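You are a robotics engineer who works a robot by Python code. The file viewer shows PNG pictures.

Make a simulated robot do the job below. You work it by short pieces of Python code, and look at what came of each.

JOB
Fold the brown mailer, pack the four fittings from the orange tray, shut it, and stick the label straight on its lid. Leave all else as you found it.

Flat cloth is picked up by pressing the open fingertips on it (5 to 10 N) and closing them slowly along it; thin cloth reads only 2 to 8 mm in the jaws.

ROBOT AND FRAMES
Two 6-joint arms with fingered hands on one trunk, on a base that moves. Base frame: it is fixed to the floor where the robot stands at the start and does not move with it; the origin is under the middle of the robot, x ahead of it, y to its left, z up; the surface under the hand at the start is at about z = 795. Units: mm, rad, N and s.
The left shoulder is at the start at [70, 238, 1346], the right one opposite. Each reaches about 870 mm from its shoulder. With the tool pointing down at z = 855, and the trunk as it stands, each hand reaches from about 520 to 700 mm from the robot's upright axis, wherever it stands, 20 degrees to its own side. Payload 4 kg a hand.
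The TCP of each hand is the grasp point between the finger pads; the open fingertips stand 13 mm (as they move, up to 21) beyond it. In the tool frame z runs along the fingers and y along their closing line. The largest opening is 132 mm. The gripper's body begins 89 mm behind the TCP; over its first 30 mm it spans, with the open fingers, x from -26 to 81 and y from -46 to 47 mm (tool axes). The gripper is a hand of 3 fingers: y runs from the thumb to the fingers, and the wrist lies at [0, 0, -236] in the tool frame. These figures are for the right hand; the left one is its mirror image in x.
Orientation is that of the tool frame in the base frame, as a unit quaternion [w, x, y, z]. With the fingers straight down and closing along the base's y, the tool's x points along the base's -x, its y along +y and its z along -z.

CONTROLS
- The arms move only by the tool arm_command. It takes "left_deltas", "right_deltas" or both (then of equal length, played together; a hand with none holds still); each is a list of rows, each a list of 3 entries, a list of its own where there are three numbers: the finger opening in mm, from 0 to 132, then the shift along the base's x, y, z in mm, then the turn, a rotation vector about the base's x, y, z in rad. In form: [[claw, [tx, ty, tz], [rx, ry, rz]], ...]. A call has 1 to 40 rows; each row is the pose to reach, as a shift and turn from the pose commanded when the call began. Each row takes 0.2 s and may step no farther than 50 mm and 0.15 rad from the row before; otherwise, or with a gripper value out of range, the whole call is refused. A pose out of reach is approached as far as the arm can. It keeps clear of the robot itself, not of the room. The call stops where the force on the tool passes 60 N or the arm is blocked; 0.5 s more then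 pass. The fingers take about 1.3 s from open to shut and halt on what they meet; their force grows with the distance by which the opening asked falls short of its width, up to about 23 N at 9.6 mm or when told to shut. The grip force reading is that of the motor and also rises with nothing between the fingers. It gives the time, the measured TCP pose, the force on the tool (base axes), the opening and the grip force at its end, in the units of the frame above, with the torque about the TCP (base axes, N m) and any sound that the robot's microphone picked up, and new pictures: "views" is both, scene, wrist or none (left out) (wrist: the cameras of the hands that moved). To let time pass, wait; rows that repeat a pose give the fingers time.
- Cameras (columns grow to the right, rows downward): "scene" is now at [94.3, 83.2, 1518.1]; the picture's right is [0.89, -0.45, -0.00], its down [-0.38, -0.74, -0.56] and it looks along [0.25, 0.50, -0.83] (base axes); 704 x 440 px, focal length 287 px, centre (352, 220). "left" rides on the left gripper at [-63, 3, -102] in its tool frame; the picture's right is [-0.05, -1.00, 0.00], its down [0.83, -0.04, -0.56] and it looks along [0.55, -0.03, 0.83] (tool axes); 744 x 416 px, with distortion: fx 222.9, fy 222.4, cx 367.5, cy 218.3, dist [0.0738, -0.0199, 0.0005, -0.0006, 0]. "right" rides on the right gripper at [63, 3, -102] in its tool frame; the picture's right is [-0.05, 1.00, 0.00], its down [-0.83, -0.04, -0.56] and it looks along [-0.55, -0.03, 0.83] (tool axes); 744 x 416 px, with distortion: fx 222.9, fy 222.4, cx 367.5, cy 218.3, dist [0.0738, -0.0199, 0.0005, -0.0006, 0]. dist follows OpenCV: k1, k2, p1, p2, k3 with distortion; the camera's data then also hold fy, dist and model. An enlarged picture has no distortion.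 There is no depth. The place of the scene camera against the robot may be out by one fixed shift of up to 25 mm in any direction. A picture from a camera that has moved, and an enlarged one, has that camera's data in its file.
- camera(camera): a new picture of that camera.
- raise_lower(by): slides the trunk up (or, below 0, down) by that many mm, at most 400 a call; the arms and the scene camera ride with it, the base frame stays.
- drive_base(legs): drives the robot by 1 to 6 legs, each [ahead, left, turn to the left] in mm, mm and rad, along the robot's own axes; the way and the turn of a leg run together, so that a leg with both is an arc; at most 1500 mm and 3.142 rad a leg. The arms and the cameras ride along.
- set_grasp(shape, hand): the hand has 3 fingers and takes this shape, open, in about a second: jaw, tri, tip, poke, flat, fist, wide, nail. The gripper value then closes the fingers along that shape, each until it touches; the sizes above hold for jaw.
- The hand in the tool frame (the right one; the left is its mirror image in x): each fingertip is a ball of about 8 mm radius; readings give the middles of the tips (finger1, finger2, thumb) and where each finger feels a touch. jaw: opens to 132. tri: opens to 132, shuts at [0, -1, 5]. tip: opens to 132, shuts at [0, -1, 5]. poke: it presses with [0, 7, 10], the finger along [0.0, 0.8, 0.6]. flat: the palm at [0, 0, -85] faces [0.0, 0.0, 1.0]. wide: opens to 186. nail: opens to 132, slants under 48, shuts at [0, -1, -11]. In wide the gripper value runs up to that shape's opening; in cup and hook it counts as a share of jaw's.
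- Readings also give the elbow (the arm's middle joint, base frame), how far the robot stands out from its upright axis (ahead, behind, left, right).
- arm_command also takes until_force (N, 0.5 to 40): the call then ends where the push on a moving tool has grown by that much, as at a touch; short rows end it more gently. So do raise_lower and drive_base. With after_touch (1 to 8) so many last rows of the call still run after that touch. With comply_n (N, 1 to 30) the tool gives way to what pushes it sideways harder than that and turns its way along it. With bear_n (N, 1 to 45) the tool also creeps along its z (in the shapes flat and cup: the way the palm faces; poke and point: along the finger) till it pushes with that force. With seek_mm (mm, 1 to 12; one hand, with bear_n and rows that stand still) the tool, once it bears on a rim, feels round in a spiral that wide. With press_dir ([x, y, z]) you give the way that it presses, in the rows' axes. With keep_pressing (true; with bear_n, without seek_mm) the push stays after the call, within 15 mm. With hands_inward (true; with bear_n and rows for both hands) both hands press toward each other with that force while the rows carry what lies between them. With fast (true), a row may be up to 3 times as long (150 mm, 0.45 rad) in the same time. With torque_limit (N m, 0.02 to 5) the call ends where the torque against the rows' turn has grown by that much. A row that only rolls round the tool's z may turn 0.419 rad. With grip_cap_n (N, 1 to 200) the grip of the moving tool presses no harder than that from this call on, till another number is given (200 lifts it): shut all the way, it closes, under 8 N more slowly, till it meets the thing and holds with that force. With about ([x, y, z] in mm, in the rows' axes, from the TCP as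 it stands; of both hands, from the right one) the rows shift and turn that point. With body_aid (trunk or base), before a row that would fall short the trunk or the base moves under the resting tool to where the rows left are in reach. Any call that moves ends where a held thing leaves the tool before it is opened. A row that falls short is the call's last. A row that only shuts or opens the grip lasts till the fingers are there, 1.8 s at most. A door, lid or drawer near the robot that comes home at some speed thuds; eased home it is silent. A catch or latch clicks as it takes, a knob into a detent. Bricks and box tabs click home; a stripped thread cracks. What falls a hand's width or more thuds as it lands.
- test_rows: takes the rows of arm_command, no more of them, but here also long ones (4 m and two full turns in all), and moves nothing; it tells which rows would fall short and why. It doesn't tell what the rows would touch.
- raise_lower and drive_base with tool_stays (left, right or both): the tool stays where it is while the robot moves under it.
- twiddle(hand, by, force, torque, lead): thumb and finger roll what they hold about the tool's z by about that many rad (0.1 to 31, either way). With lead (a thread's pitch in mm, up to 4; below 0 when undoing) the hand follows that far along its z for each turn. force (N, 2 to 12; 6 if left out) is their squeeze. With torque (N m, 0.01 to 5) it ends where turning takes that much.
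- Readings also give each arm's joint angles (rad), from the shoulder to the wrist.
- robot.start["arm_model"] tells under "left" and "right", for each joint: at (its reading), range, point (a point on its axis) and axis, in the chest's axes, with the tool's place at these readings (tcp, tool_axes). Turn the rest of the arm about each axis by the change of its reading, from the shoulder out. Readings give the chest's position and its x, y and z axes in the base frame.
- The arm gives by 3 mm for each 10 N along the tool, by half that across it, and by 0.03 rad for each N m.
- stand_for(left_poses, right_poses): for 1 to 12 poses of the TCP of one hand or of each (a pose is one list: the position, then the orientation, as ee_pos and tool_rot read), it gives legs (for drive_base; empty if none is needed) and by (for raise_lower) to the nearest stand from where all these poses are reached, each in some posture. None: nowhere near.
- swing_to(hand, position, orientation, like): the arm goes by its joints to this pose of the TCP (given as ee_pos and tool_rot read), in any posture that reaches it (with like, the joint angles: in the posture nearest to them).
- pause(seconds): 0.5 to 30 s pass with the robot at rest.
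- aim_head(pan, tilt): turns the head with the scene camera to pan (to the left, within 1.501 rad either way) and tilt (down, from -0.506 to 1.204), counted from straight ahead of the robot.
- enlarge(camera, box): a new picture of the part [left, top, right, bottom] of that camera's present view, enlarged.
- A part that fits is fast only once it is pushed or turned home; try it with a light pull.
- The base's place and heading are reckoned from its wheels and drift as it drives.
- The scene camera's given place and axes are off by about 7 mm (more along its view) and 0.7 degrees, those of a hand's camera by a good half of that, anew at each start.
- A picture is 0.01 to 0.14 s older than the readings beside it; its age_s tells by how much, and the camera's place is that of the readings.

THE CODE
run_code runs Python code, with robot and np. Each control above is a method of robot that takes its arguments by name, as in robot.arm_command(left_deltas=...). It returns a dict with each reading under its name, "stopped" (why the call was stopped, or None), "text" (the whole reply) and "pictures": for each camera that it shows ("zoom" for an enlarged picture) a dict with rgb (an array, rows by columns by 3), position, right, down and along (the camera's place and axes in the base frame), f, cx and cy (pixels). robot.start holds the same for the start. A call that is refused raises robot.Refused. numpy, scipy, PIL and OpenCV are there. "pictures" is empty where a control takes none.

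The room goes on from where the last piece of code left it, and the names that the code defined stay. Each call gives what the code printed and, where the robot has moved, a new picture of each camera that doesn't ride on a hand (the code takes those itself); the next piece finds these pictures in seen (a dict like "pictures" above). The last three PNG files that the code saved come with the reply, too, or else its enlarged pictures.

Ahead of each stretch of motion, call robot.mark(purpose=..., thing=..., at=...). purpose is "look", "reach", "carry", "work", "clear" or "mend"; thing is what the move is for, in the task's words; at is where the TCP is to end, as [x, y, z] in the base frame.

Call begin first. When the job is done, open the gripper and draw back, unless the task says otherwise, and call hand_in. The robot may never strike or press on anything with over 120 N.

Request:
begin()

```text
The code runs in /workdir/runs/start0.
time_s: 0.0
left_ee_pos: [263.2, 811.0, 988.0]
left_tool_rot: [0.0, 0.001, 1.0, -0.001]
left_contact_force: [0.6, -0.4, 0.4]
left_moment: [0.01, 0.01, 0.02]
left_grip_width: 131.9
left_grasp_force: 0.1
left_shape: jaw
left_fingertips: [[-11.7, 74.3, 4.5], [12.8, 73.6, 5.2], [0.6, -75.4, 3.9]]
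left_joint angles: [-0.428, 1.524, 0.0, 0.744, 1.866, -1.251, 0.686]
left_elbow: [91.0, 557.9, 1320.0]
right_ee_pos: [622.7, 7.6, 893.7]
right_tool_rot: [-0.001, 0.001, 1.0, 0.0]
right_contact_force: [-0.7, 0.1, -0.1]
right_moment: [-0.01, -0.01, 0.01]
right_grip_width: 131.9
right_grasp_force: 0.1
right_shape: jaw
right_fingertips: [[11.9, 74.9, 5.3], [-12.0, 74.3, 5.3], [-0.3, -75.5, 4.0]]
right_joint angles: [1.093, -0.393, 0.0, 0.194, -0.182, -1.321, -1.173]
right_elbow: [346.0, -115.2, 1233.9]
trunk travel left (down, up): [-791.0, 149.0]
robot x, y, heading: [0.1, 1.8, -0.0]
stands out: [671.0, 235.0, 896.0, 306.0]
chest position: [2.7, 3.0, 1346.1]
chest axes: [[1.0, 0.0, -0.0024], [0.0, 1.0, -0.0023], [0.0024, 0.0023, 1.0]]
head pan, tilt: [1.1, 0.979]
at 0 s; pictures: scene
```

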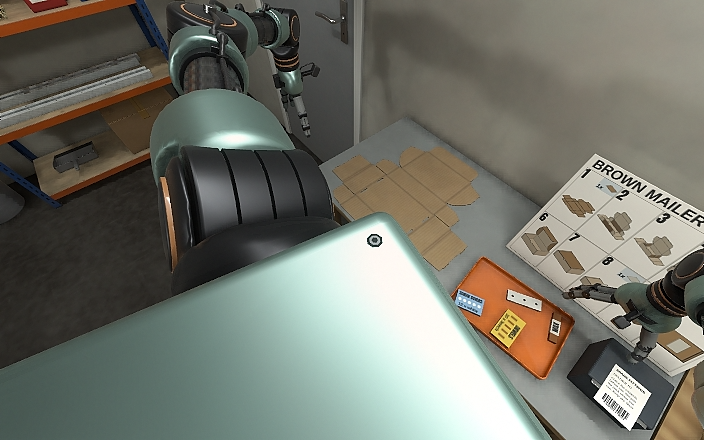

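```python
import json
print(robot.start.keys())
print(robot.start['arm_model'])
print({k:v for k,v in robot.start['pictures']['scene'].items() if k!='rgb'})
r=robot.enlarge(camera='scene',box=[320,130,500,280])
r=robot.enlarge(camera='scene',box=[500,140,704,380])
r=robot.enlarge(camera='scene',box=[440,245,590,390])
```

```text
dict_keys(['stopped', 'text', 'time_s', 'left_ee_pos', 'left_tool_rot', 'left_contact_force', 'left_moment', 'left_grip_width', 'left_grasp_force', 'left_shape', 'left_fingertips', 'left_joint angles', 'left_elbow', 'right_ee_pos', 'right_tool_rot', 'right_contact_force', 'right_moment', 'right_grip_width', 'right_grasp_force', 'right_shape', 'right_fingertips', 'right_joint angles', 'right_elbow', 'trunk travel left (down, up)', 'robot x, y, heading', 'stands out', 'chest position', 'chest axes', 'head pan, tilt', 'pictures', 'arm_model'])
{'left': {'at': [-0.42848, 1.52315, 0.0, 0.74386, 1.86628, -1.2514, 0.68574], 'range': [[-1.15192, 2.96706], [-0.40143, 2.56563], [0.0, 0.0], [0.03491, 2.51327], [-2.86234, 2.86234], [-2.00713, 2.00713], [-3.00197, 3.00197]], 'point': [[66.8, 164.7, 1.0], [66.8, 234.5, 1.1], [64.9, 330.6, -2.8], [87.7, 554.8, -24.4], [128.1, 649.3, -47.4], [257.2, 807.1, -113.9], [257.4, 807.2, -168.9]], 'axis': [[0.0, -1.0, -0.0023], [0.9106, 0.001, -0.4132], [0.0, 0.0, 0.0], [-0.4128, -0.0455, -0.9097], [-0.6021, -0.7358, 0.31], [0.774, -0.6332, 0.0006], [-0.0031, -0.0029, 1.0]], 'slides': [False, False, False, False, False, False, False], 'tcp': [258.0, 807.8, -350.2], 'tool_axes': [[-1.0, 0.0, -0.0031], [-0.0001, 1.0, 0.0029], [0.0031, 0.0029, -1.0]]}, 'right': {'at': [1.09327, -0.39287, 0.0, 0.19356, -0.18186, -1.32104, -1.17304], 'range': [[-1.15192, 2.96706], [-0.40143, 2.56563], [0.0, 0.0], [0.03491, 2.51327], [-2.86234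, 2.86234], [-2.00713, 2.00713], [-3.00197, 3.00197]], 'point': [[66.8, -171.0, 0.2], [66.8, -240.8, 0.0], [145.8, -203.9, -40.5], [343.8, -117.9, -108.5], [425.4, -77.6, -161.6], [617.2, 3.1, -213.7], [617.4, 3.3, -268.7]], 'axis': [[0.0, -1.0, -0.0023], [-0.4575, 0.0021, -0.8892], [0.0, 0.0, 0.0], [0.3404, -0.9234, -0.1773], [0.8942, 0.3762, -0.2428], [0.3874, -0.9219, -0.0019], [0.0034, 0.0035, -1.0]], 'slides': [False, False, False, False, False, False, False], 'tcp': [618.0, 3.9, -450.0], 'tool_axes': [[-1.0, 0.0, -0.0034], [0.0, 1.0, 0.0035], [0.0034, 0.0035, -1.0]]}}
{'position': array([  94.3,   83.2, 1518.1]), 'right': array([ 0.8909, -0.4542, -0.0011]), 'down': array([-0.3783, -0.7406, -0.5554]), 'along': array([ 0.2515,  0.4952, -0.8316]), 'f': 287.1, 'cx': 352.0, 'cy': 220.0, 'age_s': 0.105}
at 0 s; pictures: 002_zoom.png, 003_zoom.png, 004_zoom.png
```

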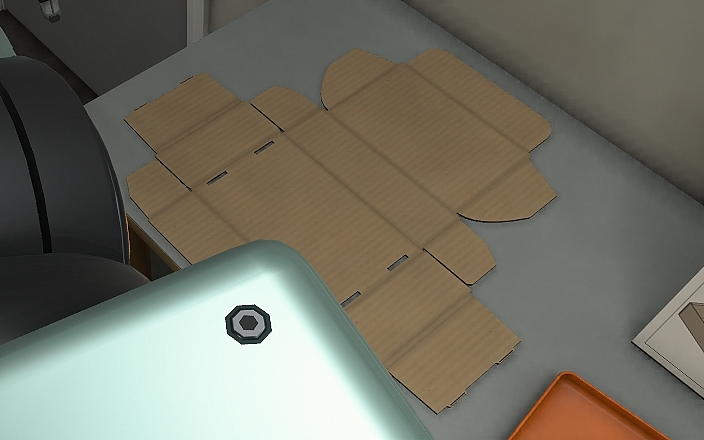

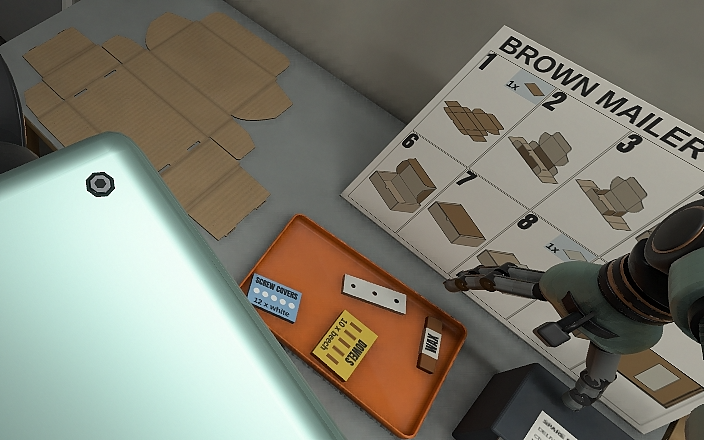

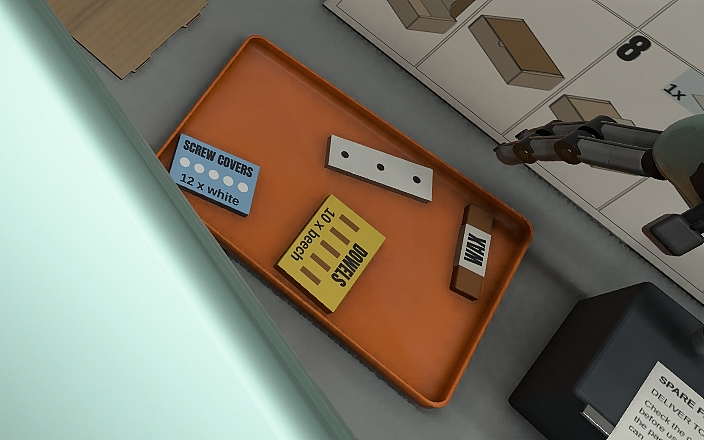

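```python
from PIL import Image
import cv2
def save(p,name):
    Image.fromarray(p['rgb']).save(name)
L0=robot.camera(camera='left')['pictures']['left']
R0=robot.camera(camera='right')['pictures']['right']
S0=robot.start['pictures']['scene']
save(L0,'L0.png');save(R0,'R0.png')
robot.mark(purpose='look',thing='folding poster',at=[622.7,7.6,893.7])
r=robot.aim_head(pan=0.2,tilt=0.75)
S1=r['pictures']['scene']
print({k:v for k,v in S1.items() if k!='rgb'})
print({k:v for k,v in L0.items() if k!='rgb'})
```

```text
{'position': array([ 158.8,   24.9, 1540.8]), 'right': array([ 0.1993, -0.9799,  0.0018]), 'down': array([-0.6689, -0.1374, -0.7305]), 'along': array([ 0.7161,  0.1444, -0.6829]), 'f': 287.1, 'cx': 352.0, 'cy': 220.0, 'age_s': 0.106}
{'position': array([ 324.6,  816.1, 1090.9]), 'right': array([ 5.200e-02, -9.986e-01,  5.000e-04]), 'down': array([-0.83  , -0.043 ,  0.5562]), 'along': array([-0.5554, -0.0293, -0.8311]), 'f': 222.9, 'cx': 367.5, 'cy': 218.3, 'fy': 222.4, 'dist': array([ 0.0738, -0.0199,  0.0005, -0.0006,  0.    ]), 'model': 'radial', 'age_s': 0.08}
at 2 s; pictures: scene, L0.png, R0.png
```

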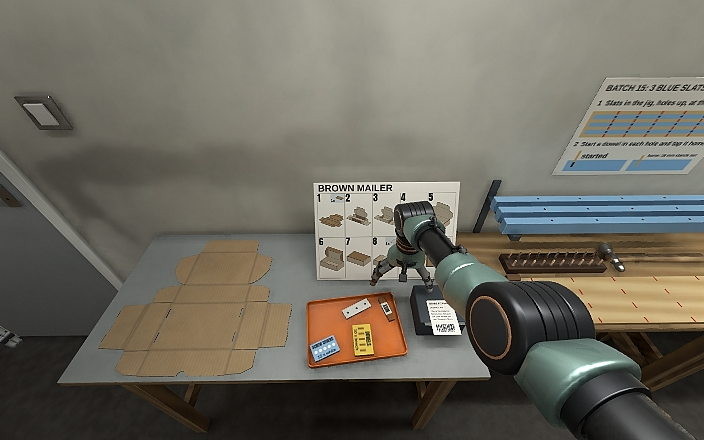

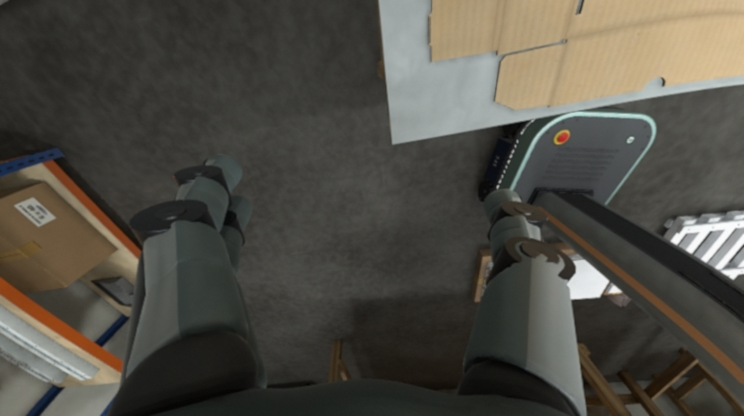

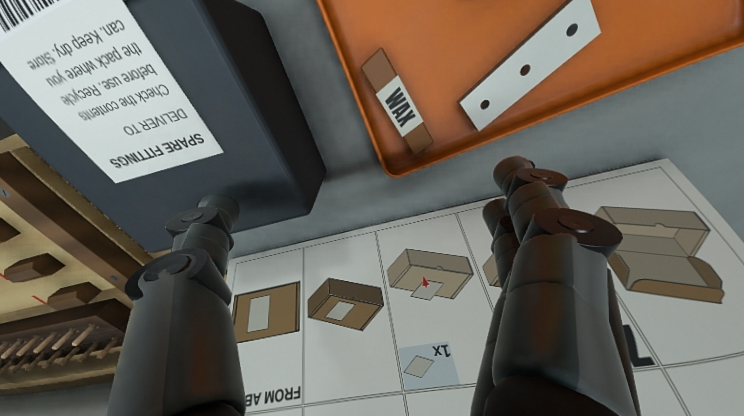

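```python
r=robot.enlarge(camera='scene',box=[312,180,400,235])
r=robot.enlarge(camera='scene',box=[312,230,400,285])
r=robot.enlarge(camera='scene',box=[380,180,468,285])
```

```text
at 2 s; pictures: 009_zoom.png, 010_zoom.png, 011_zoom.png
```

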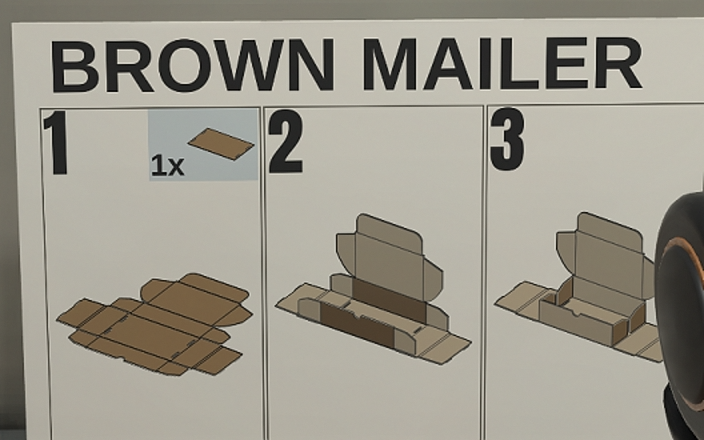

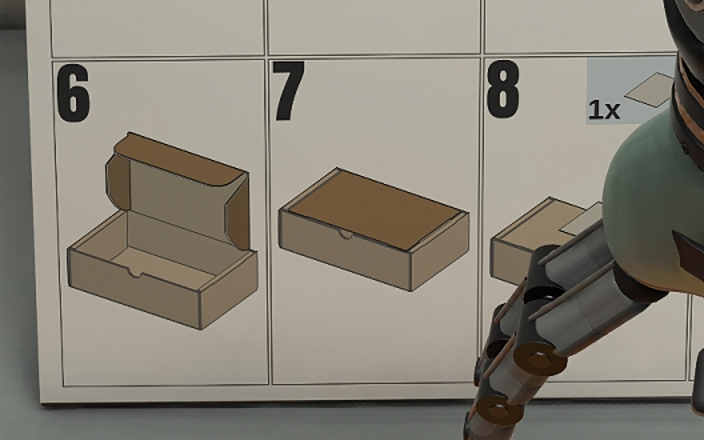

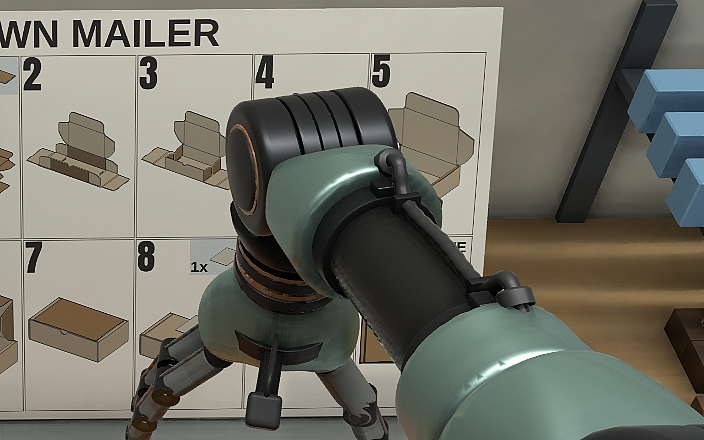

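```python
Zb=robot.enlarge(camera='scene',box=[80,235,310,385])['pictures']['zoom']
Zp=robot.enlarge(camera='scene',box=[385,275,495,345])['pictures']['zoom']
Zr=robot.enlarge(camera='right',box=[200,200,520,416])['pictures']['zoom']
```

```text
at 2 s; pictures: 012_zoom.png, 013_zoom.png, 014_zoom.png
```

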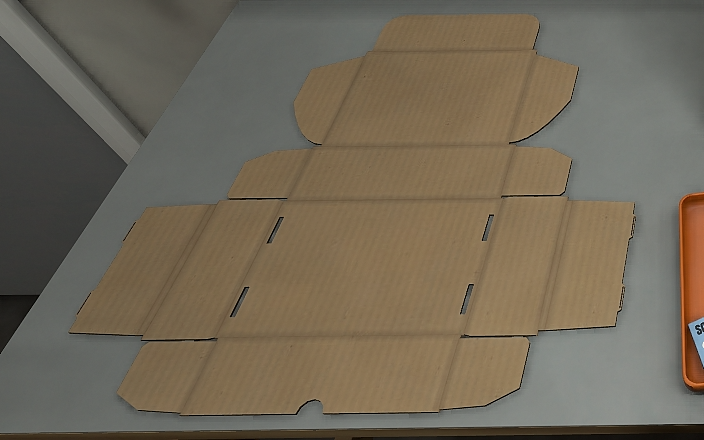

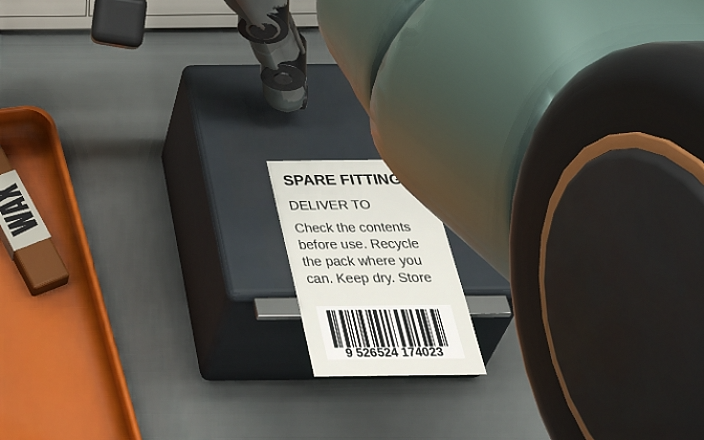

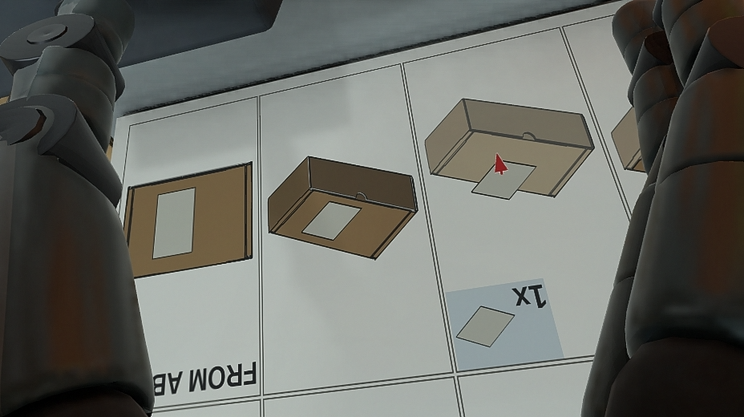

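```python
def ray(p,u,v):
    if 'dist' in p and p.get('dist') is not None:
        K=np.array([[p['f'],0,p['cx']],[0,p['fy'],p['cy']],[0,0,1]])
        x,y=cv2.undistortPoints(np.array([[[u,v]]],float),K,np.array(p['dist'],float))[0,0]
    else:
        x=(u-p['cx'])/p['f'];y=(v-p['cy'])/p.get('fy',p['f'])
    d=np.array(p['along'])+x*np.array(p['right'])+y*np.array(p['down'])
    return np.array(p['position'],float),d/np.linalg.norm(d)
def onz(p,u,v,z):
    o,d=ray(p,u,v);return o+d*(z-o[2])/d[2]
def proj(p,P):
    P=np.atleast_2d(np.array(P,float))-np.array(p['position'])
    z=P@np.array(p['along']);x=P@np.array(p['right'])/z;y=P@np.array(p['down'])/z
    if 'dist' in p and p.get('dist') is not None:
        k1,k2,p1,p2,k3=p['dist'];r2=x*x+y*y;k=1+k1*r2+k2*r2*r2+k3*r2**3
        x,y=x*k+2*p1*x*y+p2*(r2+2*x*x),y*k+p1*(r2+2*y*y)+2*p2*x*y
    return np.stack([p['cx']+p['f']*x,p['cy']+p.get('fy',p['f'])*y],-1)
def tri(*obs):
    A=np.zeros((3,3));b=np.zeros(3);rs=[]
    for p,u,v in obs:
        o,d=ray(p,u,v);M=np.eye(3)-np.outer(d,d);A+=M;b+=M@o;rs.append((o,M))
    X=np.linalg.solve(A,b)
    return X,[round(float(np.linalg.norm(M@(X-o))),1) for o,M in rs]
def ortho(p,x0,x1,y0,y1,z,s=2.0):
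    # top view: up = +x, left = +y
    H=int((x1-x0)*s);W=int((y1-y0)*s)
    xs=x1-(np.arange(H)+.5)/s;ys=y1-(np.arange(W)+.5)/s
    X,Y=np.meshgrid(xs,ys,indexing='ij')
    uv=proj(p,np.stack([X.ravel(),Y.ravel(),np.full(X.size,z)],-1)).reshape(H,W,2).astype(np.float32)
    return cv2.remap(p['rgb'],uv[...,0],uv[...,1],cv2.INTER_CUBIC)
def grid(im,x0,x1,y0,y1,s,step=50):
    im=im.copy()
    for x in range(int(np.ceil(x0/step)*step),int(x1)+1,step):
        r=int((x1-x)*s);cv2.line(im,(0,r),(12,r),(255,255,0),1);cv2.putText(im,str(x),(14,r+4),0,0.4,(255,255,0),1)
        for y in range(int(np.ceil(y0/step)*step),int(y1)+1,step):
            c=int((y1-y)*s);cv2.drawMarker(im,(c,r),(0,255,255),cv2.MARKER_CROSS,5,1)
    for y in range(int(np.ceil(y0/step)*step),int(y1)+1,step):
        c=int((y1-y)*s);cv2.putText(im,str(y),(c-12,14),0,0.4,(255,255,0),1)
    return im
np.set_printoptions(precision=1,suppress=True)
print({k:v for k,v in Zb.items() if k!='rgb'})
print({k:v for k,v in R0.items() if k!='rgb'})
# triangulate a few points
print('tray far right corner', tri((S1,393,294),(R0,392,174),(S0,573,318)))
print('poster corner', tri((S1,317,280),(R0,667,158),(S0,506,246)))
print('table corner', tri((S1,58,382),(L0,392,144)))
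print('side corner', tri((Zb,69,332),(L0,431,61)))
im=ortho(Zb,300,900,280,880,797,1.7)
Image.fromarray(grid(im,300,900,280,880,1.7)).save('o.png')
```

```text
{'position': array([ 158.8,   24.9, 1540.8]), 'right': array([ 0.2, -1. ,  0. ]), 'down': array([-0.7, -0.1, -0.7]), 'along': array([ 0.7,  0.1, -0.7]), 'f': 842.1, 'cx': 812.5, 'cy': -44.0, 'age_s': 0.106}
{'position': array([557.2,  12.8, 994.1]), 'right': array([ 0.1,  1. , -0. ]), 'down': array([ 0.8, -0. ,  0.6]), 'along': array([ 0.6, -0. , -0.8]), 'f': 222.9, 'cx': 367.5, 'cy': 218.3, 'fy': 222.4, 'dist': array([ 0.1, -0. ,  0. , -0. ,  0. ]), 'model': 'radial', 'age_s': 0.081}
tray far right corner (array([599.8,  13.6, 879.1]), [13.3, 11.0, 2.6])
poster corner (array([629.4, 225. , 830.6]), [1.3, 3.9, 5.2])
table corner (array([246.3, 775.4, 775.5]), [7.2, 7.2])
side corner (array([336.6, 743.4, 775.6]), [5.0, 5.0])
at 2 s; pictures: o.png
```

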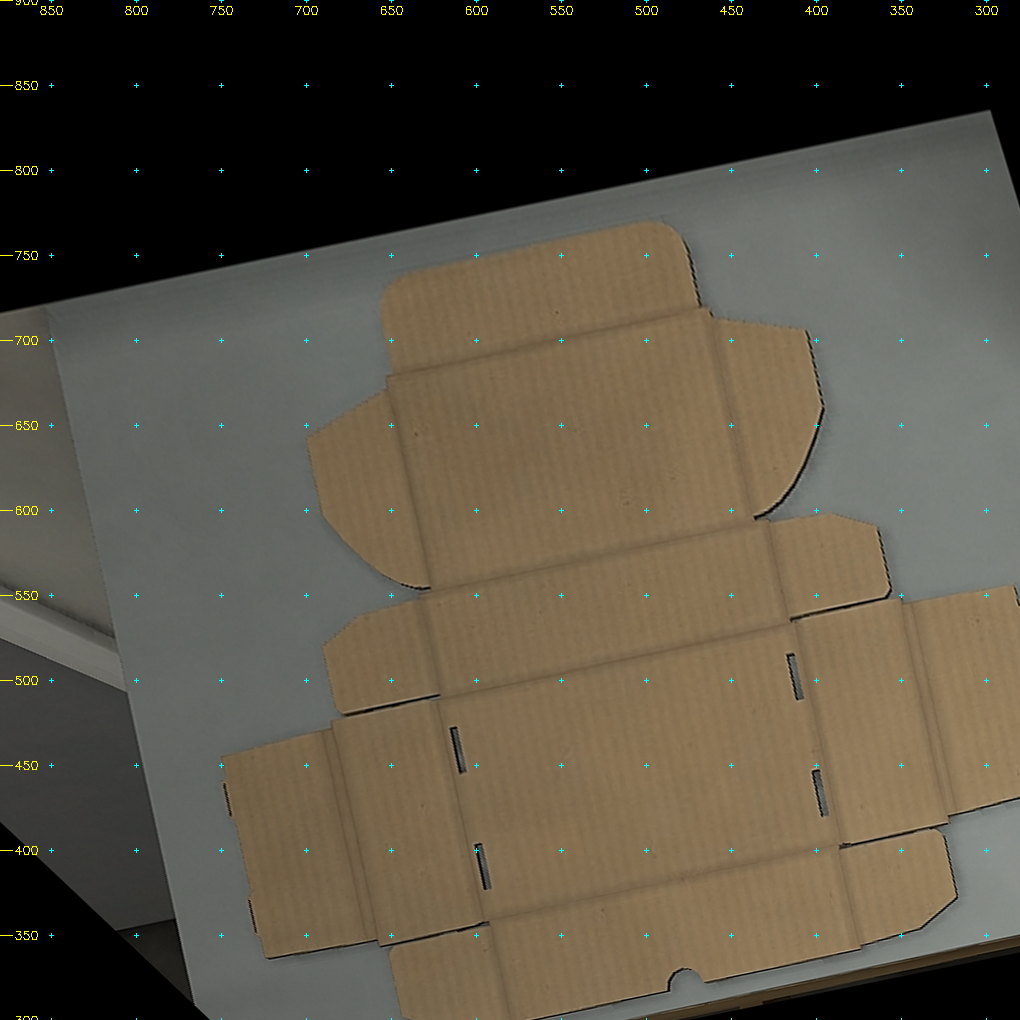

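```python
Z1=robot.enlarge(camera='scene',box=[85,295,202,385])['pictures']['zoom']
Z2=robot.enlarge(camera='scene',box=[195,295,312,385])['pictures']['zoom']
Z3=robot.enlarge(camera='left',box=[400,0,620,123])['pictures']['zoom']
from scipy.spatial.transform import Rotation as Rot
AM=robot.start['arm_model']
def fk_chain(side,q):
    m=AM[side];Rm=np.eye(3);t=np.zeros(3);pts=[];axs=[]
    for i in range(7):
        a=np.array(m['axis'][i]);p=np.array(m['point'][i])
        pts.append(Rm@p+t);axs.append(Rm@a)
        if np.linalg.norm(a)<.5: continue
        Ri=Rot.from_rotvec(a/np.linalg.norm(a)*(q[i]-m['at'][i])).as_matrix()
        t=Rm@(p-Ri@p)+t;Rm=Rm@Ri
    return Rm@np.array(m['tcp'])+t, Rm@np.array(m['tool_axes']).T, np.array(pts), np.array(axs)
for s in ['left','right']:
    print(s,fk_chain(s,np.zeros(7)))
```

```text
left (array([  69. ,  236.5, -871.2]), array([[ 0.,  1.,  0.],
       [ 1.,  0.,  0.],
       [ 0.,  0., -1.]]), array([[  66.8,  164.7,    1. ],
       [  66.8,  234.5,    1.1],
       [  67. ,  234.8,  -95.1],
       [  97.5,  235.3, -319.4],
       [  67.9,  235.5, -420.5],
       [  68.4,  236.1, -634.9],
       [  68.5,  236.1, -689.9]]), array([[ 0., -1., -0.],
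       [ 1.,  0.,  0.],
       [ 0.,  0.,  0.],
       [-0., -1., -0.],
       [-0., -0.,  1.],
       [ 0., -1., -0.],
       [-0., -0.,  1.]]))
right (array([  68.8, -238.8, -872.3]), array([[ 0.,  1.,  0.],
       [ 1., -0.,  0.],
       [ 0.,  0., -1.]]), array([[  66.8, -171. ,    0.2],
       [  66.8, -240.8,    0. ],
       [  67. , -240.6,  -96.1],
       [  97.5, -240.1, -320.4],
       [  67.8, -239.9, -421.5],
       [  68.3, -239.4, -636. ],
       [  68.4, -239.2, -691. ]]), array([[ 0., -1., -0.],
       [-1.,  0., -0.],
       [ 0.,  0.,  0.],
       [-0., -1., -0.],
       [ 0.,  0., -1.],
       [-0., -1., -0.],
       [ 0.,  0., -1.]]))
at 2 s; pictures: 015_zoom.png, 016_zoom.png, 017_zoom.png
```

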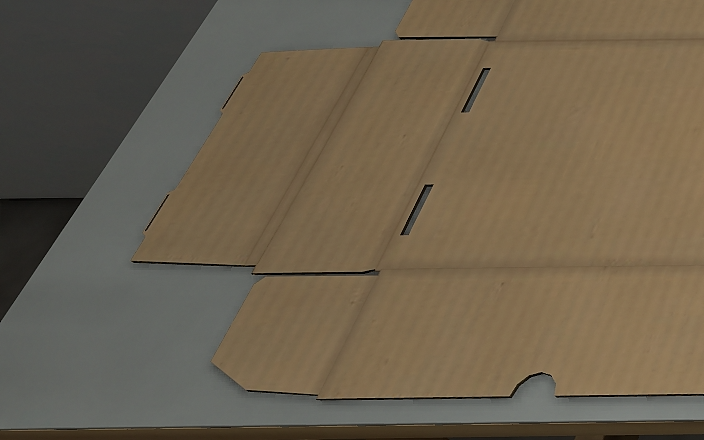

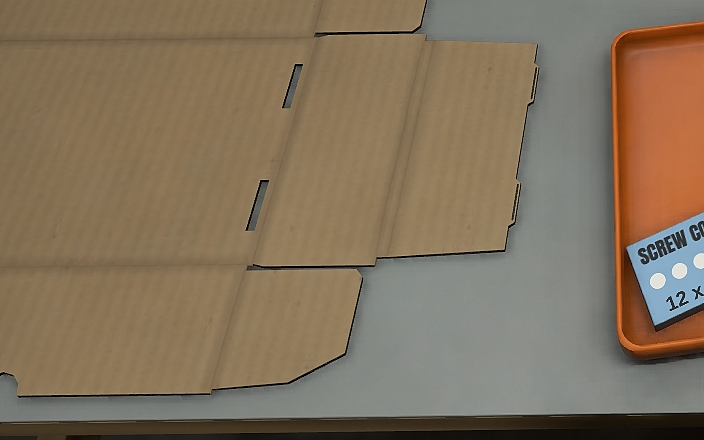

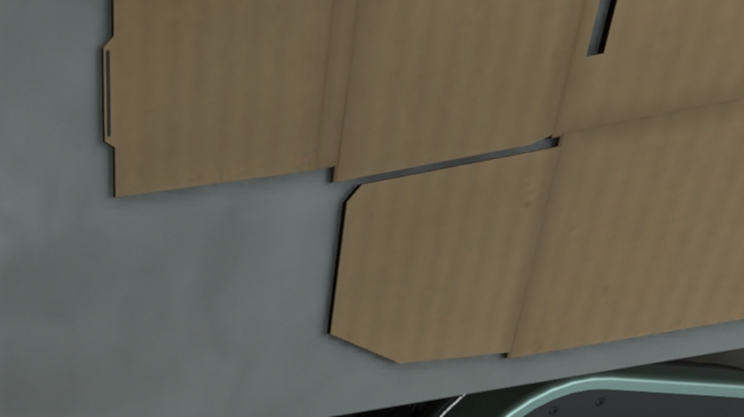

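```python
pairs={'inner corner':((114,196),(132,261)),'outer corner':((333,181),(253,272)),'base corner':((553,136),(377,270)),'slot':((596,54),(406,234)),
'ear a':((331,333),(211,360)),'ear b':((400,362),(248,389)),'front corner':((510,356),(317,399)),'ear c':((362,184),(264,277)),'tab':((104,142),(146,230))}
for k,(a,b) in pairs.items():
    print(k,tri((Z3,*a),(Z1,*b)))
print('table corner', tri((S1,58,382),(L0,392,144)))
Z4=robot.enlarge(camera='scene',box=[150,235,290,310])['pictures']['zoom']
Z5=robot.enlarge(camera='left',box=[560,0,744,123])['pictures']['zoom']
Z6=robot.enlarge(camera='right',box=[0,0,330,260])['pictures']['zoom']
```

```text
inner corner (array([336.2, 743.3, 775.4]), [5.0, 5.0])
outer corner (array([343.8, 673. , 777.2]), [4.8, 4.8])
base corner (array([358.3, 607.8, 778.1]), [4.2, 4.2])
slot (array([378.3, 605.3, 778.7]), [4.2, 4.2])
ear a (array([300.5, 658.7, 779.6]), [5.2, 5.2])
ear b (array([292.5, 630. , 779.1]), [5.2, 5.2])
front corner (array([295.9, 591.7, 779.9]), [4.5, 4.5])
ear c (array([342.9, 664. , 778.6]), [4.3, 4.3])
tab (array([351.1, 749.4, 775.5]), [5.8, 5.8])
table corner (array([246.3, 775.4, 775.5]), [7.2, 7.2])
at 2 s; pictures: 018_zoom.png, 019_zoom.png, 020_zoom.png
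```

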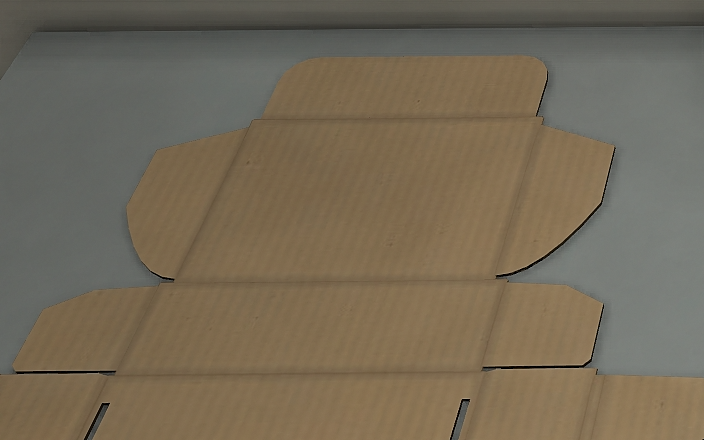

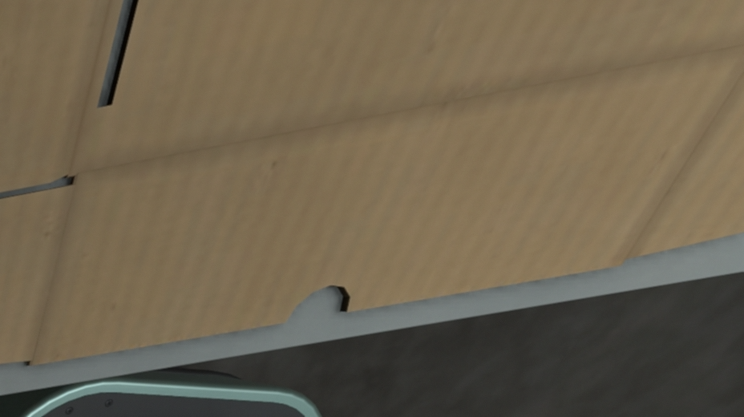

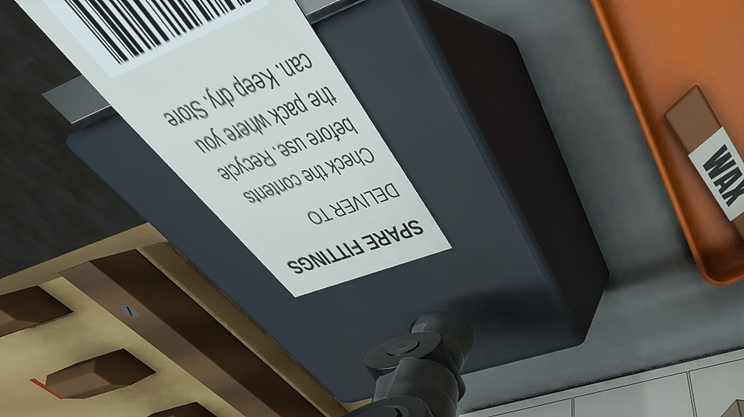

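```python
from scipy.spatial.transform import Slerp
ST=dict(robot.start)
def upd(r):
    for k,v in r.items():
        if k not in('pictures','text'): ST[k]=v
    return r
def q2R(q): return Rot.from_quat([q[1],q[2],q[3],q[0]]).as_matrix()
def R2q(R):
    q=Rot.from_matrix(R).as_quat();return [float(q[3]),float(q[0]),float(q[1]),float(q[2])]
def pose(s): return np.array(ST[s+'_ee_pos'],float),q2R(ST[s+'_tool_rot'])
def chest(): return np.array(ST['chest position'],float),np.array(ST['chest axes'],float).T
ACT=[0,1,3,4,5,6]
def ik(side,p,R,q0,ch=None,it=60):
    cp,cR=ch if ch is not None else chest()
    pt=cR.T@(np.array(p)-cp);Rt=cR.T@R
    q=np.array(q0,float).copy();rg=np.array(AM[side]['range'])
    for _ in range(it):
        t,Rm,pts,axs=fk_chain(side,q)
        e=np.r_[pt-t,200*Rot.from_matrix(Rt@Rm.T).as_rotvec()]
        if np.linalg.norm(e)<.05:break
        J=np.array([np.r_[np.cross(axs[i],t-pts[i]),200*axs[i]] for i in ACT]).T
        dq=np.linalg.solve(J.T@J+25*np.eye(6),J.T@e)
        dq*=min(1,.3/np.abs(dq).max())
        q[ACT]+=dq;q=np.clip(q,rg[:,0],rg[:,1])
    t,Rm,pts,axs=fk_chain(side,q)
    err=np.linalg.norm(np.r_[pt-t,200*Rot.from_matrix(Rt@Rm.T).as_rotvec()])
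    mg=np.minimum(q-rg[:,0],rg[:,1]-q)[ACT]
    return q,err,mg,(cR@pts.T).T+cp
def unit(v): v=np.array(v,float);return v/np.linalg.norm(v)
def frame(z,y):
    z=unit(z);y=np.array(y,float);y=unit(y-z*(y@z));return np.c_[np.cross(y,z),y,z]
def Rz(a): return Rot.from_rotvec([0,0,a]).as_matrix()
def Rv(v): return Rot.from_rotvec(v).as_matrix()
# table edge direction, room things
a=onz(Zb,0,434,790);b=onz(Zb,704,425,790);print(a,b,np.arctan2(-(a-b)[0],(a-b)[1]))
a=onz(Zb,216,338,790);b=onz(Zb,463,335,790);c=onz(Zb,285,198,790);d=onz(Zb,502,197,790)
print(a,b,c,d,(a+b+c+d)/4,np.arctan2(-(a-b)[0],(a-b)[1]),np.arctan2(-(c-d)[0],(c-d)[1]))
print('shelf foot',onz(S0,58,207,0),'base front',onz(L0,560,113,250),onz(L0,650,115,250))
print('label',tri((Zp,267,161),(Z6,451,248)),'printer corner',tri((Zp,186,67),(Z6,585,340)))
print('tray wax corner',tri((S1,396,320),(R0,381,48)), 'plate hole',tri((S1,355.5,308),(R0,525,70)))
np.set_printoptions(precision=2,suppress=True)
ch0=(np.array([2.7,0,1346.]),np.eye(3))
for dz in (0,-100,-200):
  for nm,s,p,R in [('hold','left',[540,65,800],frame([0.2,-0.6,-1],[0,-1,0])),('front','right',[420,-60,800],frame([0,0.2,-1],[1,0,0])),('dust','right',[750,-160,800],frame([0,0.3,-1],[0,1,0])),('back','right',[620,-90,830],frame([-.3,1,-1],[1,0,0])),('side','right',[540,-240,800],frame([0,0,-1],[0,1,0]))]:
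    q0=[0.6,0,0,1,0,-1.4,1.2 if s=='left' else -1.2]
    q,e,mg,pts=ik(s,p,R,q0,(ch0[0]+[0,0,dz],np.eye(3)));print(dz,nm,q,round(e,1))
```

```text
[257.2 716.  790. ] [377.8 158.6 790. ] 0.21297581743937638
[359.5 598.7 790. ] [405.3 387.7 790. ] [493.9 628.5 790. ] [538.3 417.2 790. ] [449.2 508.  790. ] 0.21346187487185986 0.2069085223014698
shelf foot [-1119.1  1956.7     0. ] base front [217.9 168.7 250. ] [ 222.  -123.5  250. ]
label (array([603.9, -86.8, 849.5]), [6.4, 6.4]) printer corner (array([690.4, -59.1, 786.1]), [5.8, 5.8])
tray wax corner (array([546.8,   2.5, 839.4]), [18.1, 18.1]) plate hole (array([562.3,  98.5, 835.1]), [4.6, 4.6])
0 hold [ 0.28 -0.11  0.    1.22  0.44 -1.33 -1.67] 0.0
0 front [ 0.01 -0.4   0.    1.58 -0.2  -1.6   0.  ] 0.0
0 dust [ 0.93 -0.02  0.    0.4   0.24 -1.28 -1.59] 107.5
0 back [ 0.84  0.02  0.    0.4   0.73 -1.53 -0.24] 55.1
0 side [ 0.41 -0.    0.    1.17 -0.   -1.58 -1.57] 0.0
-100 hold [ 0.28 -0.14  0.    1.54  0.4  -1.61 -1.54] 0.0
-100 front [ 0.04 -0.4   0.    1.85 -0.35 -1.88 -0.09] 69.8
-100 dust [ 1.05 -0.02  0.    0.4   0.25 -1.42 -1.57] 73.2
-100 back [ 1.15  0.02  0.    0.03  0.76 -1.51 -0.28] 13.0
-100 side [ 0.43 -0.    0.    1.45 -0.   -1.88 -1.57] 0.0
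-200 hold [ 0.37 -0.17  0.    1.73  0.39 -1.87 -1.42] 0.0
-200 front [ 0.19 -0.4   0.    2.05 -0.61 -2.01 -0.26] 160.7
-200 dust [ 1.16 -0.02  0.    0.47  0.27 -1.56 -1.53] 46.2
-200 back [ 0.98  0.02  0.    0.69  0.81 -1.86  0.06] 0.0
-200 side [ 0.54 -0.    0.    1.62 -0.   -2.01 -1.57] 48.7
at 2 s; pictures: none, as the robot has not moved
```

```python
GR={'left':132.0,'right':132.0}
def fkw(side,q,ch=None):
    cp,cR=ch if ch is not None else chest()
    t,Rm,_,_=fk_chain(side,q);return cR@t+cp,cR@Rm
def dense(side,wps,start=None,rad=0.0):
    # wps: list of (p,R,g); None keeps the former value
    p,R=start[:2] if start else pose(side);g=start[2] if start else GR[side]
    P=[np.array(p,float)];RR=[R];G=[g]
    for w in wps:
        p1=P[-1] if w[0] is None else np.array(w[0],float);R1=RR[-1] if w[1] is None else w[1];g1=G[-1] if w[2] is None else w[2]
        p0,R0_,g0=P[-1],RR[-1],G[-1];rv=Rot.from_matrix(R1@R0_.T).as_rotvec()
        n=int(max(1,np.ceil(np.linalg.norm(p1-p0)/2),np.ceil(np.linalg.norm(rv)/.01),np.ceil(abs(g1-g0)/2)))
        for k in range(1,n+1):
            f=k/n;P.append(p0+(p1-p0)*f);RR.append(Rv(rv*f)@R0_);G.append(g0+(g1-g0)*f)
    return np.array(P),np.array(RR),np.array(G)
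def cost(D,v,w):
    P,RR,G=D
    dp=np.linalg.norm(np.diff(P,axis=0),axis=1)/v
    dr=Rot.from_matrix(RR[1:]@np.transpose(RR[:-1],(0,2,1))).magnitude()/w
    dg=np.abs(np.diff(G))/22
    return np.r_[0,np.cumsum(np.maximum(np.maximum(dp,dr),dg)+1e-9)]
def sample(D,c,n):
    P,RR,G=D;out=[]
    for s in np.linspace(0,c[-1],n+1)[1:]:
        i=min(max(np.searchsorted(c,s),1),len(c)-1);f=np.clip((s-c[i-1])/(c[i]-c[i-1]),0,1)
        out.append((P[i-1]+(P[i]-P[i-1])*f,Rv(Rot.from_matrix(RR[i]@RR[i-1].T).as_rotvec()*f)@RR[i-1],G[i-1]+(G[i]-G[i-1])*f))
    return out
def torows(side,ps,start=None):
    p0,R0_=start[:2] if start else pose(side);rows=[];prev=np.zeros(3)
    for p,R,g in ps:
        rv=Rot.from_matrix(R@R0_.T).as_rotvec();a=np.linalg.norm(rv)
        if a>1e-6:
            alt=rv*(1-2*np.pi/a)
            if np.linalg.norm(alt-prev)<np.linalg.norm(rv-prev): rv=alt
        prev=rv;rows.append([float(np.clip(g,0,186)),[float(x) for x in p-p0],[float(x) for x in rv]])
    return rows
def plan(left=None,right=None,v=40,w=0.13,n=None,starts={}):
    Ds={s:dense(s,x,starts.get(s)) for s,x in(('left',left),('right',right)) if x}
    cs={s:cost(D,v,w) for s,D in Ds.items()}
    N=n or int(np.ceil(max(c[-1] for c in cs.values())-1e-3)) or 1
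    return {s:sample(Ds[s],cs[s],N) for s in Ds}
def check(pl,q0s={},ch=None,verbose=False):
    ok=True;out={}
    for s,ps in pl.items():
        q=np.array(q0s.get(s,ST[s+'_joint angles']),float);worst=0;mm=np.full(6,9.);jump=0
        for i,(p,R,g) in enumerate(ps):
            q1,e,mg,pts=ik(s,p,R,q,ch);jump=max(jump,np.abs(q1-q).max());q=q1;worst=max(worst,e);mm=np.minimum(mm,mg)
            if verbose or e>2: print('  ',s,i,p,q,round(e,1))
        print(s,len(ps),'rows; ik err',round(worst,1),'margins',mm,'jump',round(jump,2),'q_end',q);ok&=worst<2;out[s]=q
    return ok
def brief(r,sides=('left','right')):
    print('t',r['time_s'],'stopped:',r['stopped'])
    for s in sides:
        if s+'_ee_pos' in r: print(' ',s,np.array(r[s+'_ee_pos']),'F',np.array(r[s+'_contact_force']),'M',np.array(r[s+'_moment']),'w',r[s+'_grip_width'],'gf',r[s+'_grasp_force'])
    for ln in r['text'].split('\n'):
        if any(k in ln.lower() for k in('sound','click','touch','short','heard','thud','mean','micro')): print('  >',ln)
def run(pl,starts={},hold=0,quiet=False,**kw):
    N=len(next(iter(pl.values())));rows={s:torows(s,ps,starts.get(s)) for s,ps in pl.items()}
    args={s+'_deltas':rw+[rw[-1]]*hold for s,rw in rows.items()}
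    r=upd(robot.arm_command(**args,**kw))
    for s,ps in pl.items(): GR[s]=float(ps[-1][2])
    if not quiet: brief(r)
    return r
def go(left=None,right=None,v=40,w=0.13,n=None,starts={},**kw):
    pl=plan(left,right,v,w,n,starts)
    if not check(pl): raise Exception('IK')
    return run(pl,starts,**kw)
def jpath(side,q1,g,n=20):
    q0=np.array(ST[side+'_joint angles']);p0,R0_=pose(side);pf,Rf=fkw(side,q0);off=p0-pf;g0=GR[side]
    return [(fkw(side,q0+(q1-q0)*f)[0]+off*(1-f),fkw(side,q0+(q1-q0)*f)[1],g0+(g-g0)*f) for f in np.linspace(0,1,n+1)[1:]]
def test(pl):
    r=robot.test_rows(**{s+'_deltas':torows(s,ps) for s,ps in pl.items()});print(r['text'][:600])
upd(robot.pause(seconds=0.5)) if False else None
# workspace maps
for nm,R in [('vert y=+a',frame([0,0,-1],[1,0,0])),('vert y=+b',frame([0,0,-1],[0,1,0])),('tilt fwd 25',frame([.47,0,-1],[0,1,0])),('tilt back 25',frame([-.47,0,-1],[1,0,0])),('tilt in 35',frame([0,.7,-1],[1,0,0]))]:
  for dz in (0,60):
    line=[]
    for y in (0,-80,-160,-240):
        xs=[x for x in range(200,800,20) if ik('right',[x,y,800],R,[0.4,0,0,1.1,0,-1.4,-.7],(ch0[0]+[0,0,dz],np.eye(3)),30)[1]<1]
        line.append((y,(min(xs),max(xs)) if xs else None))
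    print(nm,dz,line)
```

```text
vert y=+a 0 [(0, None), (-80, (480, 600)), (-160, (300, 620)), (-240, (200, 620))]
vert y=+a 60 [(0, None), (-80, (420, 560)), (-160, (200, 580)), (-240, (200, 580))]
vert y=+b 0 [(0, None), (-80, (480, 600)), (-160, (300, 620)), (-240, (200, 620))]
vert y=+b 60 [(0, None), (-80, (420, 560)), (-160, (200, 580)), (-240, (200, 580))]
tilt fwd 25 0 [(0, (660, 660)), (-80, (560, 680)), (-160, (360, 700)), (-240, (200, 700))]
tilt fwd 25 60 [(0, None), (-80, (500, 640)), (-160, (200, 660)), (-240, (200, 660))]
tilt back 25 0 [(0, (460, 460)), (-80, (360, 480)), (-160, (200, 500)), (-240, (400, 500))]
tilt back 25 60 [(0, None), (-80, (300, 440)), (-160, (200, 460)), (-240, (200, 460))]
tilt in 35 0 [(0, (300, 580)), (-80, (200, 600)), (-160, (200, 600)), (-240, (200, 580))]
tilt in 35 60 [(0, (200, 540)), (-80, (200, 540)), (-160, (200, 540)), (-240, (200, 540))]
at 2 s; pictures: none, as the robot has not moved
```

```python
RL=frame([0.15,-0.3,-1],[0,-1,0]);RRt=frame([0,0.15,-1],[1,0,0])
qL,e,mg,_=ik('left',[400,250,960],RL,[0.3,0,0,1.3,0.3,-1.4,-1.5]);print(qL,e,mg)
qR,e,mg,_=ik('right',[380,-230,960],RRt,[0.3,0,0,1.3,0,-1.4,0]);print(qR,e,mg)
lw=jpath('left',qL,0)
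rw=[([600,0,950],None,132),([380,-230,960],RRt,132)]
pl=plan(left=lw,right=rw,v=45,w=0.14)
check(pl);test(pl)
print(np.array([p for p,_,_ in pl['left']]))
```

```text
[-0.06  0.5   0.    2.18  0.81 -1.8  -1.2 ] 0.02188759848824554 [1.09 0.91 0.34 2.06 0.21 1.8 ]
[ 0.04  0.17  0.    2.19  0.4  -2.01  0.23] 55.2261854913775 [1.19 0.57 0.33 2.46 0.   2.77]
left 24 rows; ik err 0.0 margins [0.86 0.91 0.34 1.2  0.21 1.8 ] jump 0.21 q_end [-0.06  0.5   0.    2.18  0.81 -1.8  -1.2 ]
   right 0 [613.93   4.66 915.45] [ 0.92 -0.4   0.    0.57 -0.25 -1.53 -1.22] 9.7
   right 1 [605.16   1.73 937.2 ] [ 0.84 -0.4   0.    0.77 -0.29 -1.66 -1.26] 25.3
   right 2 [595.77  -4.42 950.19] [ 0.78 -0.4   0.    0.91 -0.31 -1.74 -1.27] 33.3
   right 3 [585.5  -15.16 950.66] [ 0.72 -0.4   0.    1.02 -0.33 -1.79 -1.23] 30.9
   right 4 [575.22 -25.9  951.13] [ 0.67 -0.4   0.    1.11 -0.33 -1.83 -1.19] 27.6
   right 5 [564.95 -36.64 951.59] [ 0.62 -0.4   0.    1.2  -0.34 -1.86 -1.15] 23.5
   right 6 [554.67 -47.39 952.06] [ 0.58 -0.4   0.    1.27 -0.34 -1.9  -1.11] 18.6
   right 7 [544.4  -58.13 952.53] [ 0.54 -0.4   0.    1.35 -0.34 -1.93 -1.06] 12.9
   right 8 [534.12 -68.87 952.99] [ 0.5  -0.4   0.    1.42 -0.34 -1.96 -1.02] 6.3
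   right 11 [ 503.3 -101.1  954.4] [ 0.4  -0.37  0.    1.61 -0.3  -2.01 -0.87] 9.5
   right 12 [ 493.02 -111.84  954.86] [ 0.37 -0.35  0.    1.67 -0.28 -2.01 -0.81] 17.5
   right 13 [ 482.75 -122.58  955.33] [ 0.34 -0.33  0.    1.73 -0.26 -2.01 -0.75] 25.4
   right 14 [ 472.47 -133.32  955.8 ] [ 0.31 -0.3   0.    1.78 -0.23 -2.01 -0.68] 33.1
   right 15 [ 462.2  -144.06  956.26] [ 0.28 -0.27  0.    1.84 -0.19 -2.01 -0.61] 40.6
   right 16 [ 451.92 -154.81  956.73] [ 0.25 -0.24  0.    1.89 -0.15 -2.01 -0.53] 47.8
   right 17 [ 441.65 -165.55  957.2 ] [ 0.22 -0.2   0.    1.94 -0.1  -2.01 -0.45] 54.5
   right 18 [ 431.37 -176.29  957.66] [ 0.19 -0.15  0.    1.99 -0.04 -2.01 -0.36] 60.2
   right 19 [ 421.1  -187.03  958.13] [ 0.17 -0.1   0.    2.03  0.03 -2.01 -0.26] 64.7
   right 20 [ 410.82 -197.77  958.6 ] [ 0.14 -0.04  0.    2.08  0.11 -2.01 -0.15] 67.1
   right 21 [ 400.55 -208.52  959.07] [ 0.11  0.02  0.    2.12  0.2  -2.01 -0.03] 66.8
   right 22 [ 390.27 -219.26  959.53] [ 0.07  0.09  0.    2.15  0.3  -2.01  0.1 ] 63.1
   right 23 [ 380. -230.  960.] [ 0.04  0.17  0.    2.19  0.4  -2.01  0.23] 55.2
right 24 rows; ik err 67.1 margins [1.19 0.   0.33 2.46 0.   1.74] jump 0.37 q_end [ 0.04  0.17  0.    2.19  0.4  -2.01  0.23]
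right hand would fall short: row 1, 2, 3, 4, 5, 6, 7, 8, 9, 10, 11, 12, 13, 14, 15, 16, 17, 18, 19, 20, 21, 22, 23, 24 (row 1: the arm would meet the robot's body; short by 24.0 mm and 0.0 rad; the last pose is in reach with the trunk moved by 50.0 mm; with body_aid the robot looks for a place from which the rows are in reach)
left fingertips at the last pose, as now bent (base frame): [[383.0, 176.0, 979.0], [407.0, 176.0, 982.0], [401.0, 319.0, 939.0]]
right fingertips at the last pose, as now bent (base frame): [[451.0, -218.0, 957.0], [451.0, -242.0, 953.0], [302.0, -231.0, 956.0]]
[[262.42 785.41 964.98]
 [262.37 759.73 944.44]
 [263.02 733.82 925.99]
 [264.33 707.7  909.5 ]
 [266.31 681.48 894.9 ]
 [269.13 655.29 882.69]
 [272.58 629.23 872.27]
 [276.65 603.35 863.53]
 [281.31 577.69 856.45]
 [286.57 552.32 851.01]
 [292.55 527.37 847.67]
 [299.07 502.79 845.88]
 [306.09 478.59 845.66]
 [313.58 454.8  847.02]
 [321.52 431.46 849.98]
 [329.92 408.68 854.88]
 [338.65 386.45 861.55]
 [347.62 364.76 869.94]
 [356.73 343.68 880.11]
 [365.89 323.26 892.12]
 [374.97 303.58 906.04]
 [383.81 284.73 921.96]
 [392.22 266.83 939.93]
 [399.99 250.01 960.  ]]
at 2 s; pictures: scene
```

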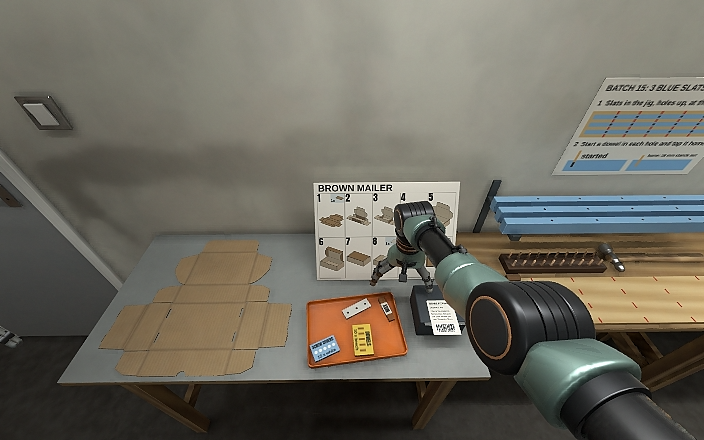

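```python
robot.mark(purpose='reach',thing='brown mailer',at=[380,-230,930])
r=upd(robot.raise_lower(by=60));brief(r)
RRt=frame([0.1,0.15,-1],[1,0,0])
qL,e,mg,_=ik('left',[400,250,940],RL,[0.3,0,0,1.3,0.3,-1.4,-1.5]);print(qL,e,mg)
lw=jpath('left',qL,0)
zs=np.linspace(pose('left')[0][2],940,len(lw)+1)[1:]
lw=[(np.r_[p[:2],z],R,g) for (p,R,g),z in zip(lw,zs)]
rw=[([580,-40,953],None,110),([380,-230,930],RRt,40)]
pl=plan(left=lw,right=rw,v=45,w=0.14)
check(pl);test(pl)
```

```text
t 2.9 stopped: None
  left [ 262.1  813.  1049. ] F [ 0.1  0.5 -0.4] M [-0.03 -0.02 -0.02] w 131.9 gf 0.0
  right [623.4   8.6 952.6] F [-0.7 -0.4  0.2] M [ 0.   -0.02  0.01] w 131.9 gf 0.0
[-0.14  0.39  0.    2.02  0.66 -1.65 -1.38] 0.00029020566934331057 [1.01 0.79 0.49 2.2  0.36 1.63]
   left 1 [ 253.23  766.79 1040.14] [-0.78  1.67  0.    0.85  2.2  -1.18  0.46] 15.2
   left 2 [ 250.35  743.02 1035.78] [-0.8   1.68  0.    0.93  2.2  -1.18  0.4 ] 27.1
   left 3 [ 248.45  718.82 1031.44] [-0.82  1.7   0.    1.01  2.2  -1.16  0.33] 37.3
   left 4 [ 247.53  694.28 1027.12] [-0.84  1.72  0.    1.09  2.2  -1.15  0.26] 44.3
   left 5 [ 247.88  669.44 1022.8 ] [-0.85  1.73  0.    1.16  2.2  -1.15  0.18] 47.3
   left 6 [ 249.2   644.47 1018.49] [-0.85  1.75  0.    1.21  2.2  -1.15  0.09] 46.2
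   left 7 [ 251.47  619.43 1014.18] [-0.85  1.76  0.    1.27  2.2  -1.16  0.  ] 42.6
   left 8 [ 254.66  594.37 1009.86] [-0.77  1.7   0.    1.5   2.01 -1.07  0.14] 67.9
   left 9 [ 258.82  569.32 1005.53] [-0.8   1.73  0.    1.56  2.01 -1.03  0.06] 64.5
   left 10 [ 264.15  544.37 1001.19] [-0.81  1.75  0.    1.62  2.01 -0.98 -0.02] 59.1
   left 11 [270.35 519.54 996.82] [-0.83  1.78  0.    1.68  2.01 -0.94 -0.11] 51.8
   left 12 [277.42 494.86 992.43] [-0.83  1.79  0.    1.73  2.   -0.91 -0.2 ] 42.0
   left 13 [285.33 470.36 988.01] [-0.82  1.8   0.    1.78  1.98 -0.89 -0.29] 30.5
   left 14 [294.07 446.07 983.55] [-0.7   1.65  0.    1.83  1.84 -1.02 -0.35] 11.8
   left 21 [374.42 288.23 950.43] [-1.15  2.56  0.    2.    2.86 -0.06 -2.45] 168.9
   left 22 [387.28 268.52 945.29] [-1.15  2.57  0.    2.02  1.96  0.13 -0.74] 26.6
   left 23 [400. 250. 940.] [-1.15  2.57  0.    2.02  2.23  0.25 -1.07] 56.3
left 24 rows; ik err 168.9 margins [0.   0.   0.49 0.   0.76 0.55] jump 1.7 q_end [-1.15  2.57  0.    2.02  2.23  0.25 -1.07]
right 24 rows; ik err 0.0 margins [0.99 0.   0.44 2.55 0.12 1.66] jump 0.44 q_end [-0.16  0.14  0.    2.07  0.29 -1.8   0.12]
left hand would fall short: row 1, 2, 3, 4, 5, 6, 7, 8, 9, 10, 11, 12, 13, 14, 15, 16, 17, 18, 19, 20, 21, 22, 23, 24 (row 1: the arm can't take that pose from this posture; short by 20.0 mm and 0.105 rad; another posture of the arm reaches the last pose; with body_aid the robot looks for a place from which the rows are in reach)
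right hand would fall short: row 1, 2, 3, 4, 5, 6, 7, 8, 9, 10, 11, 12, 13, 14, 15, 16, 17, 18, 19, 20, 21, 22, 23, 24 (row 1: the arm would meet the robot's body; short by 24.0 mm and 0.0 rad; another posture of the arm reaches the last pose; with body_aid the robot
at 3 s; pictures: scene
```

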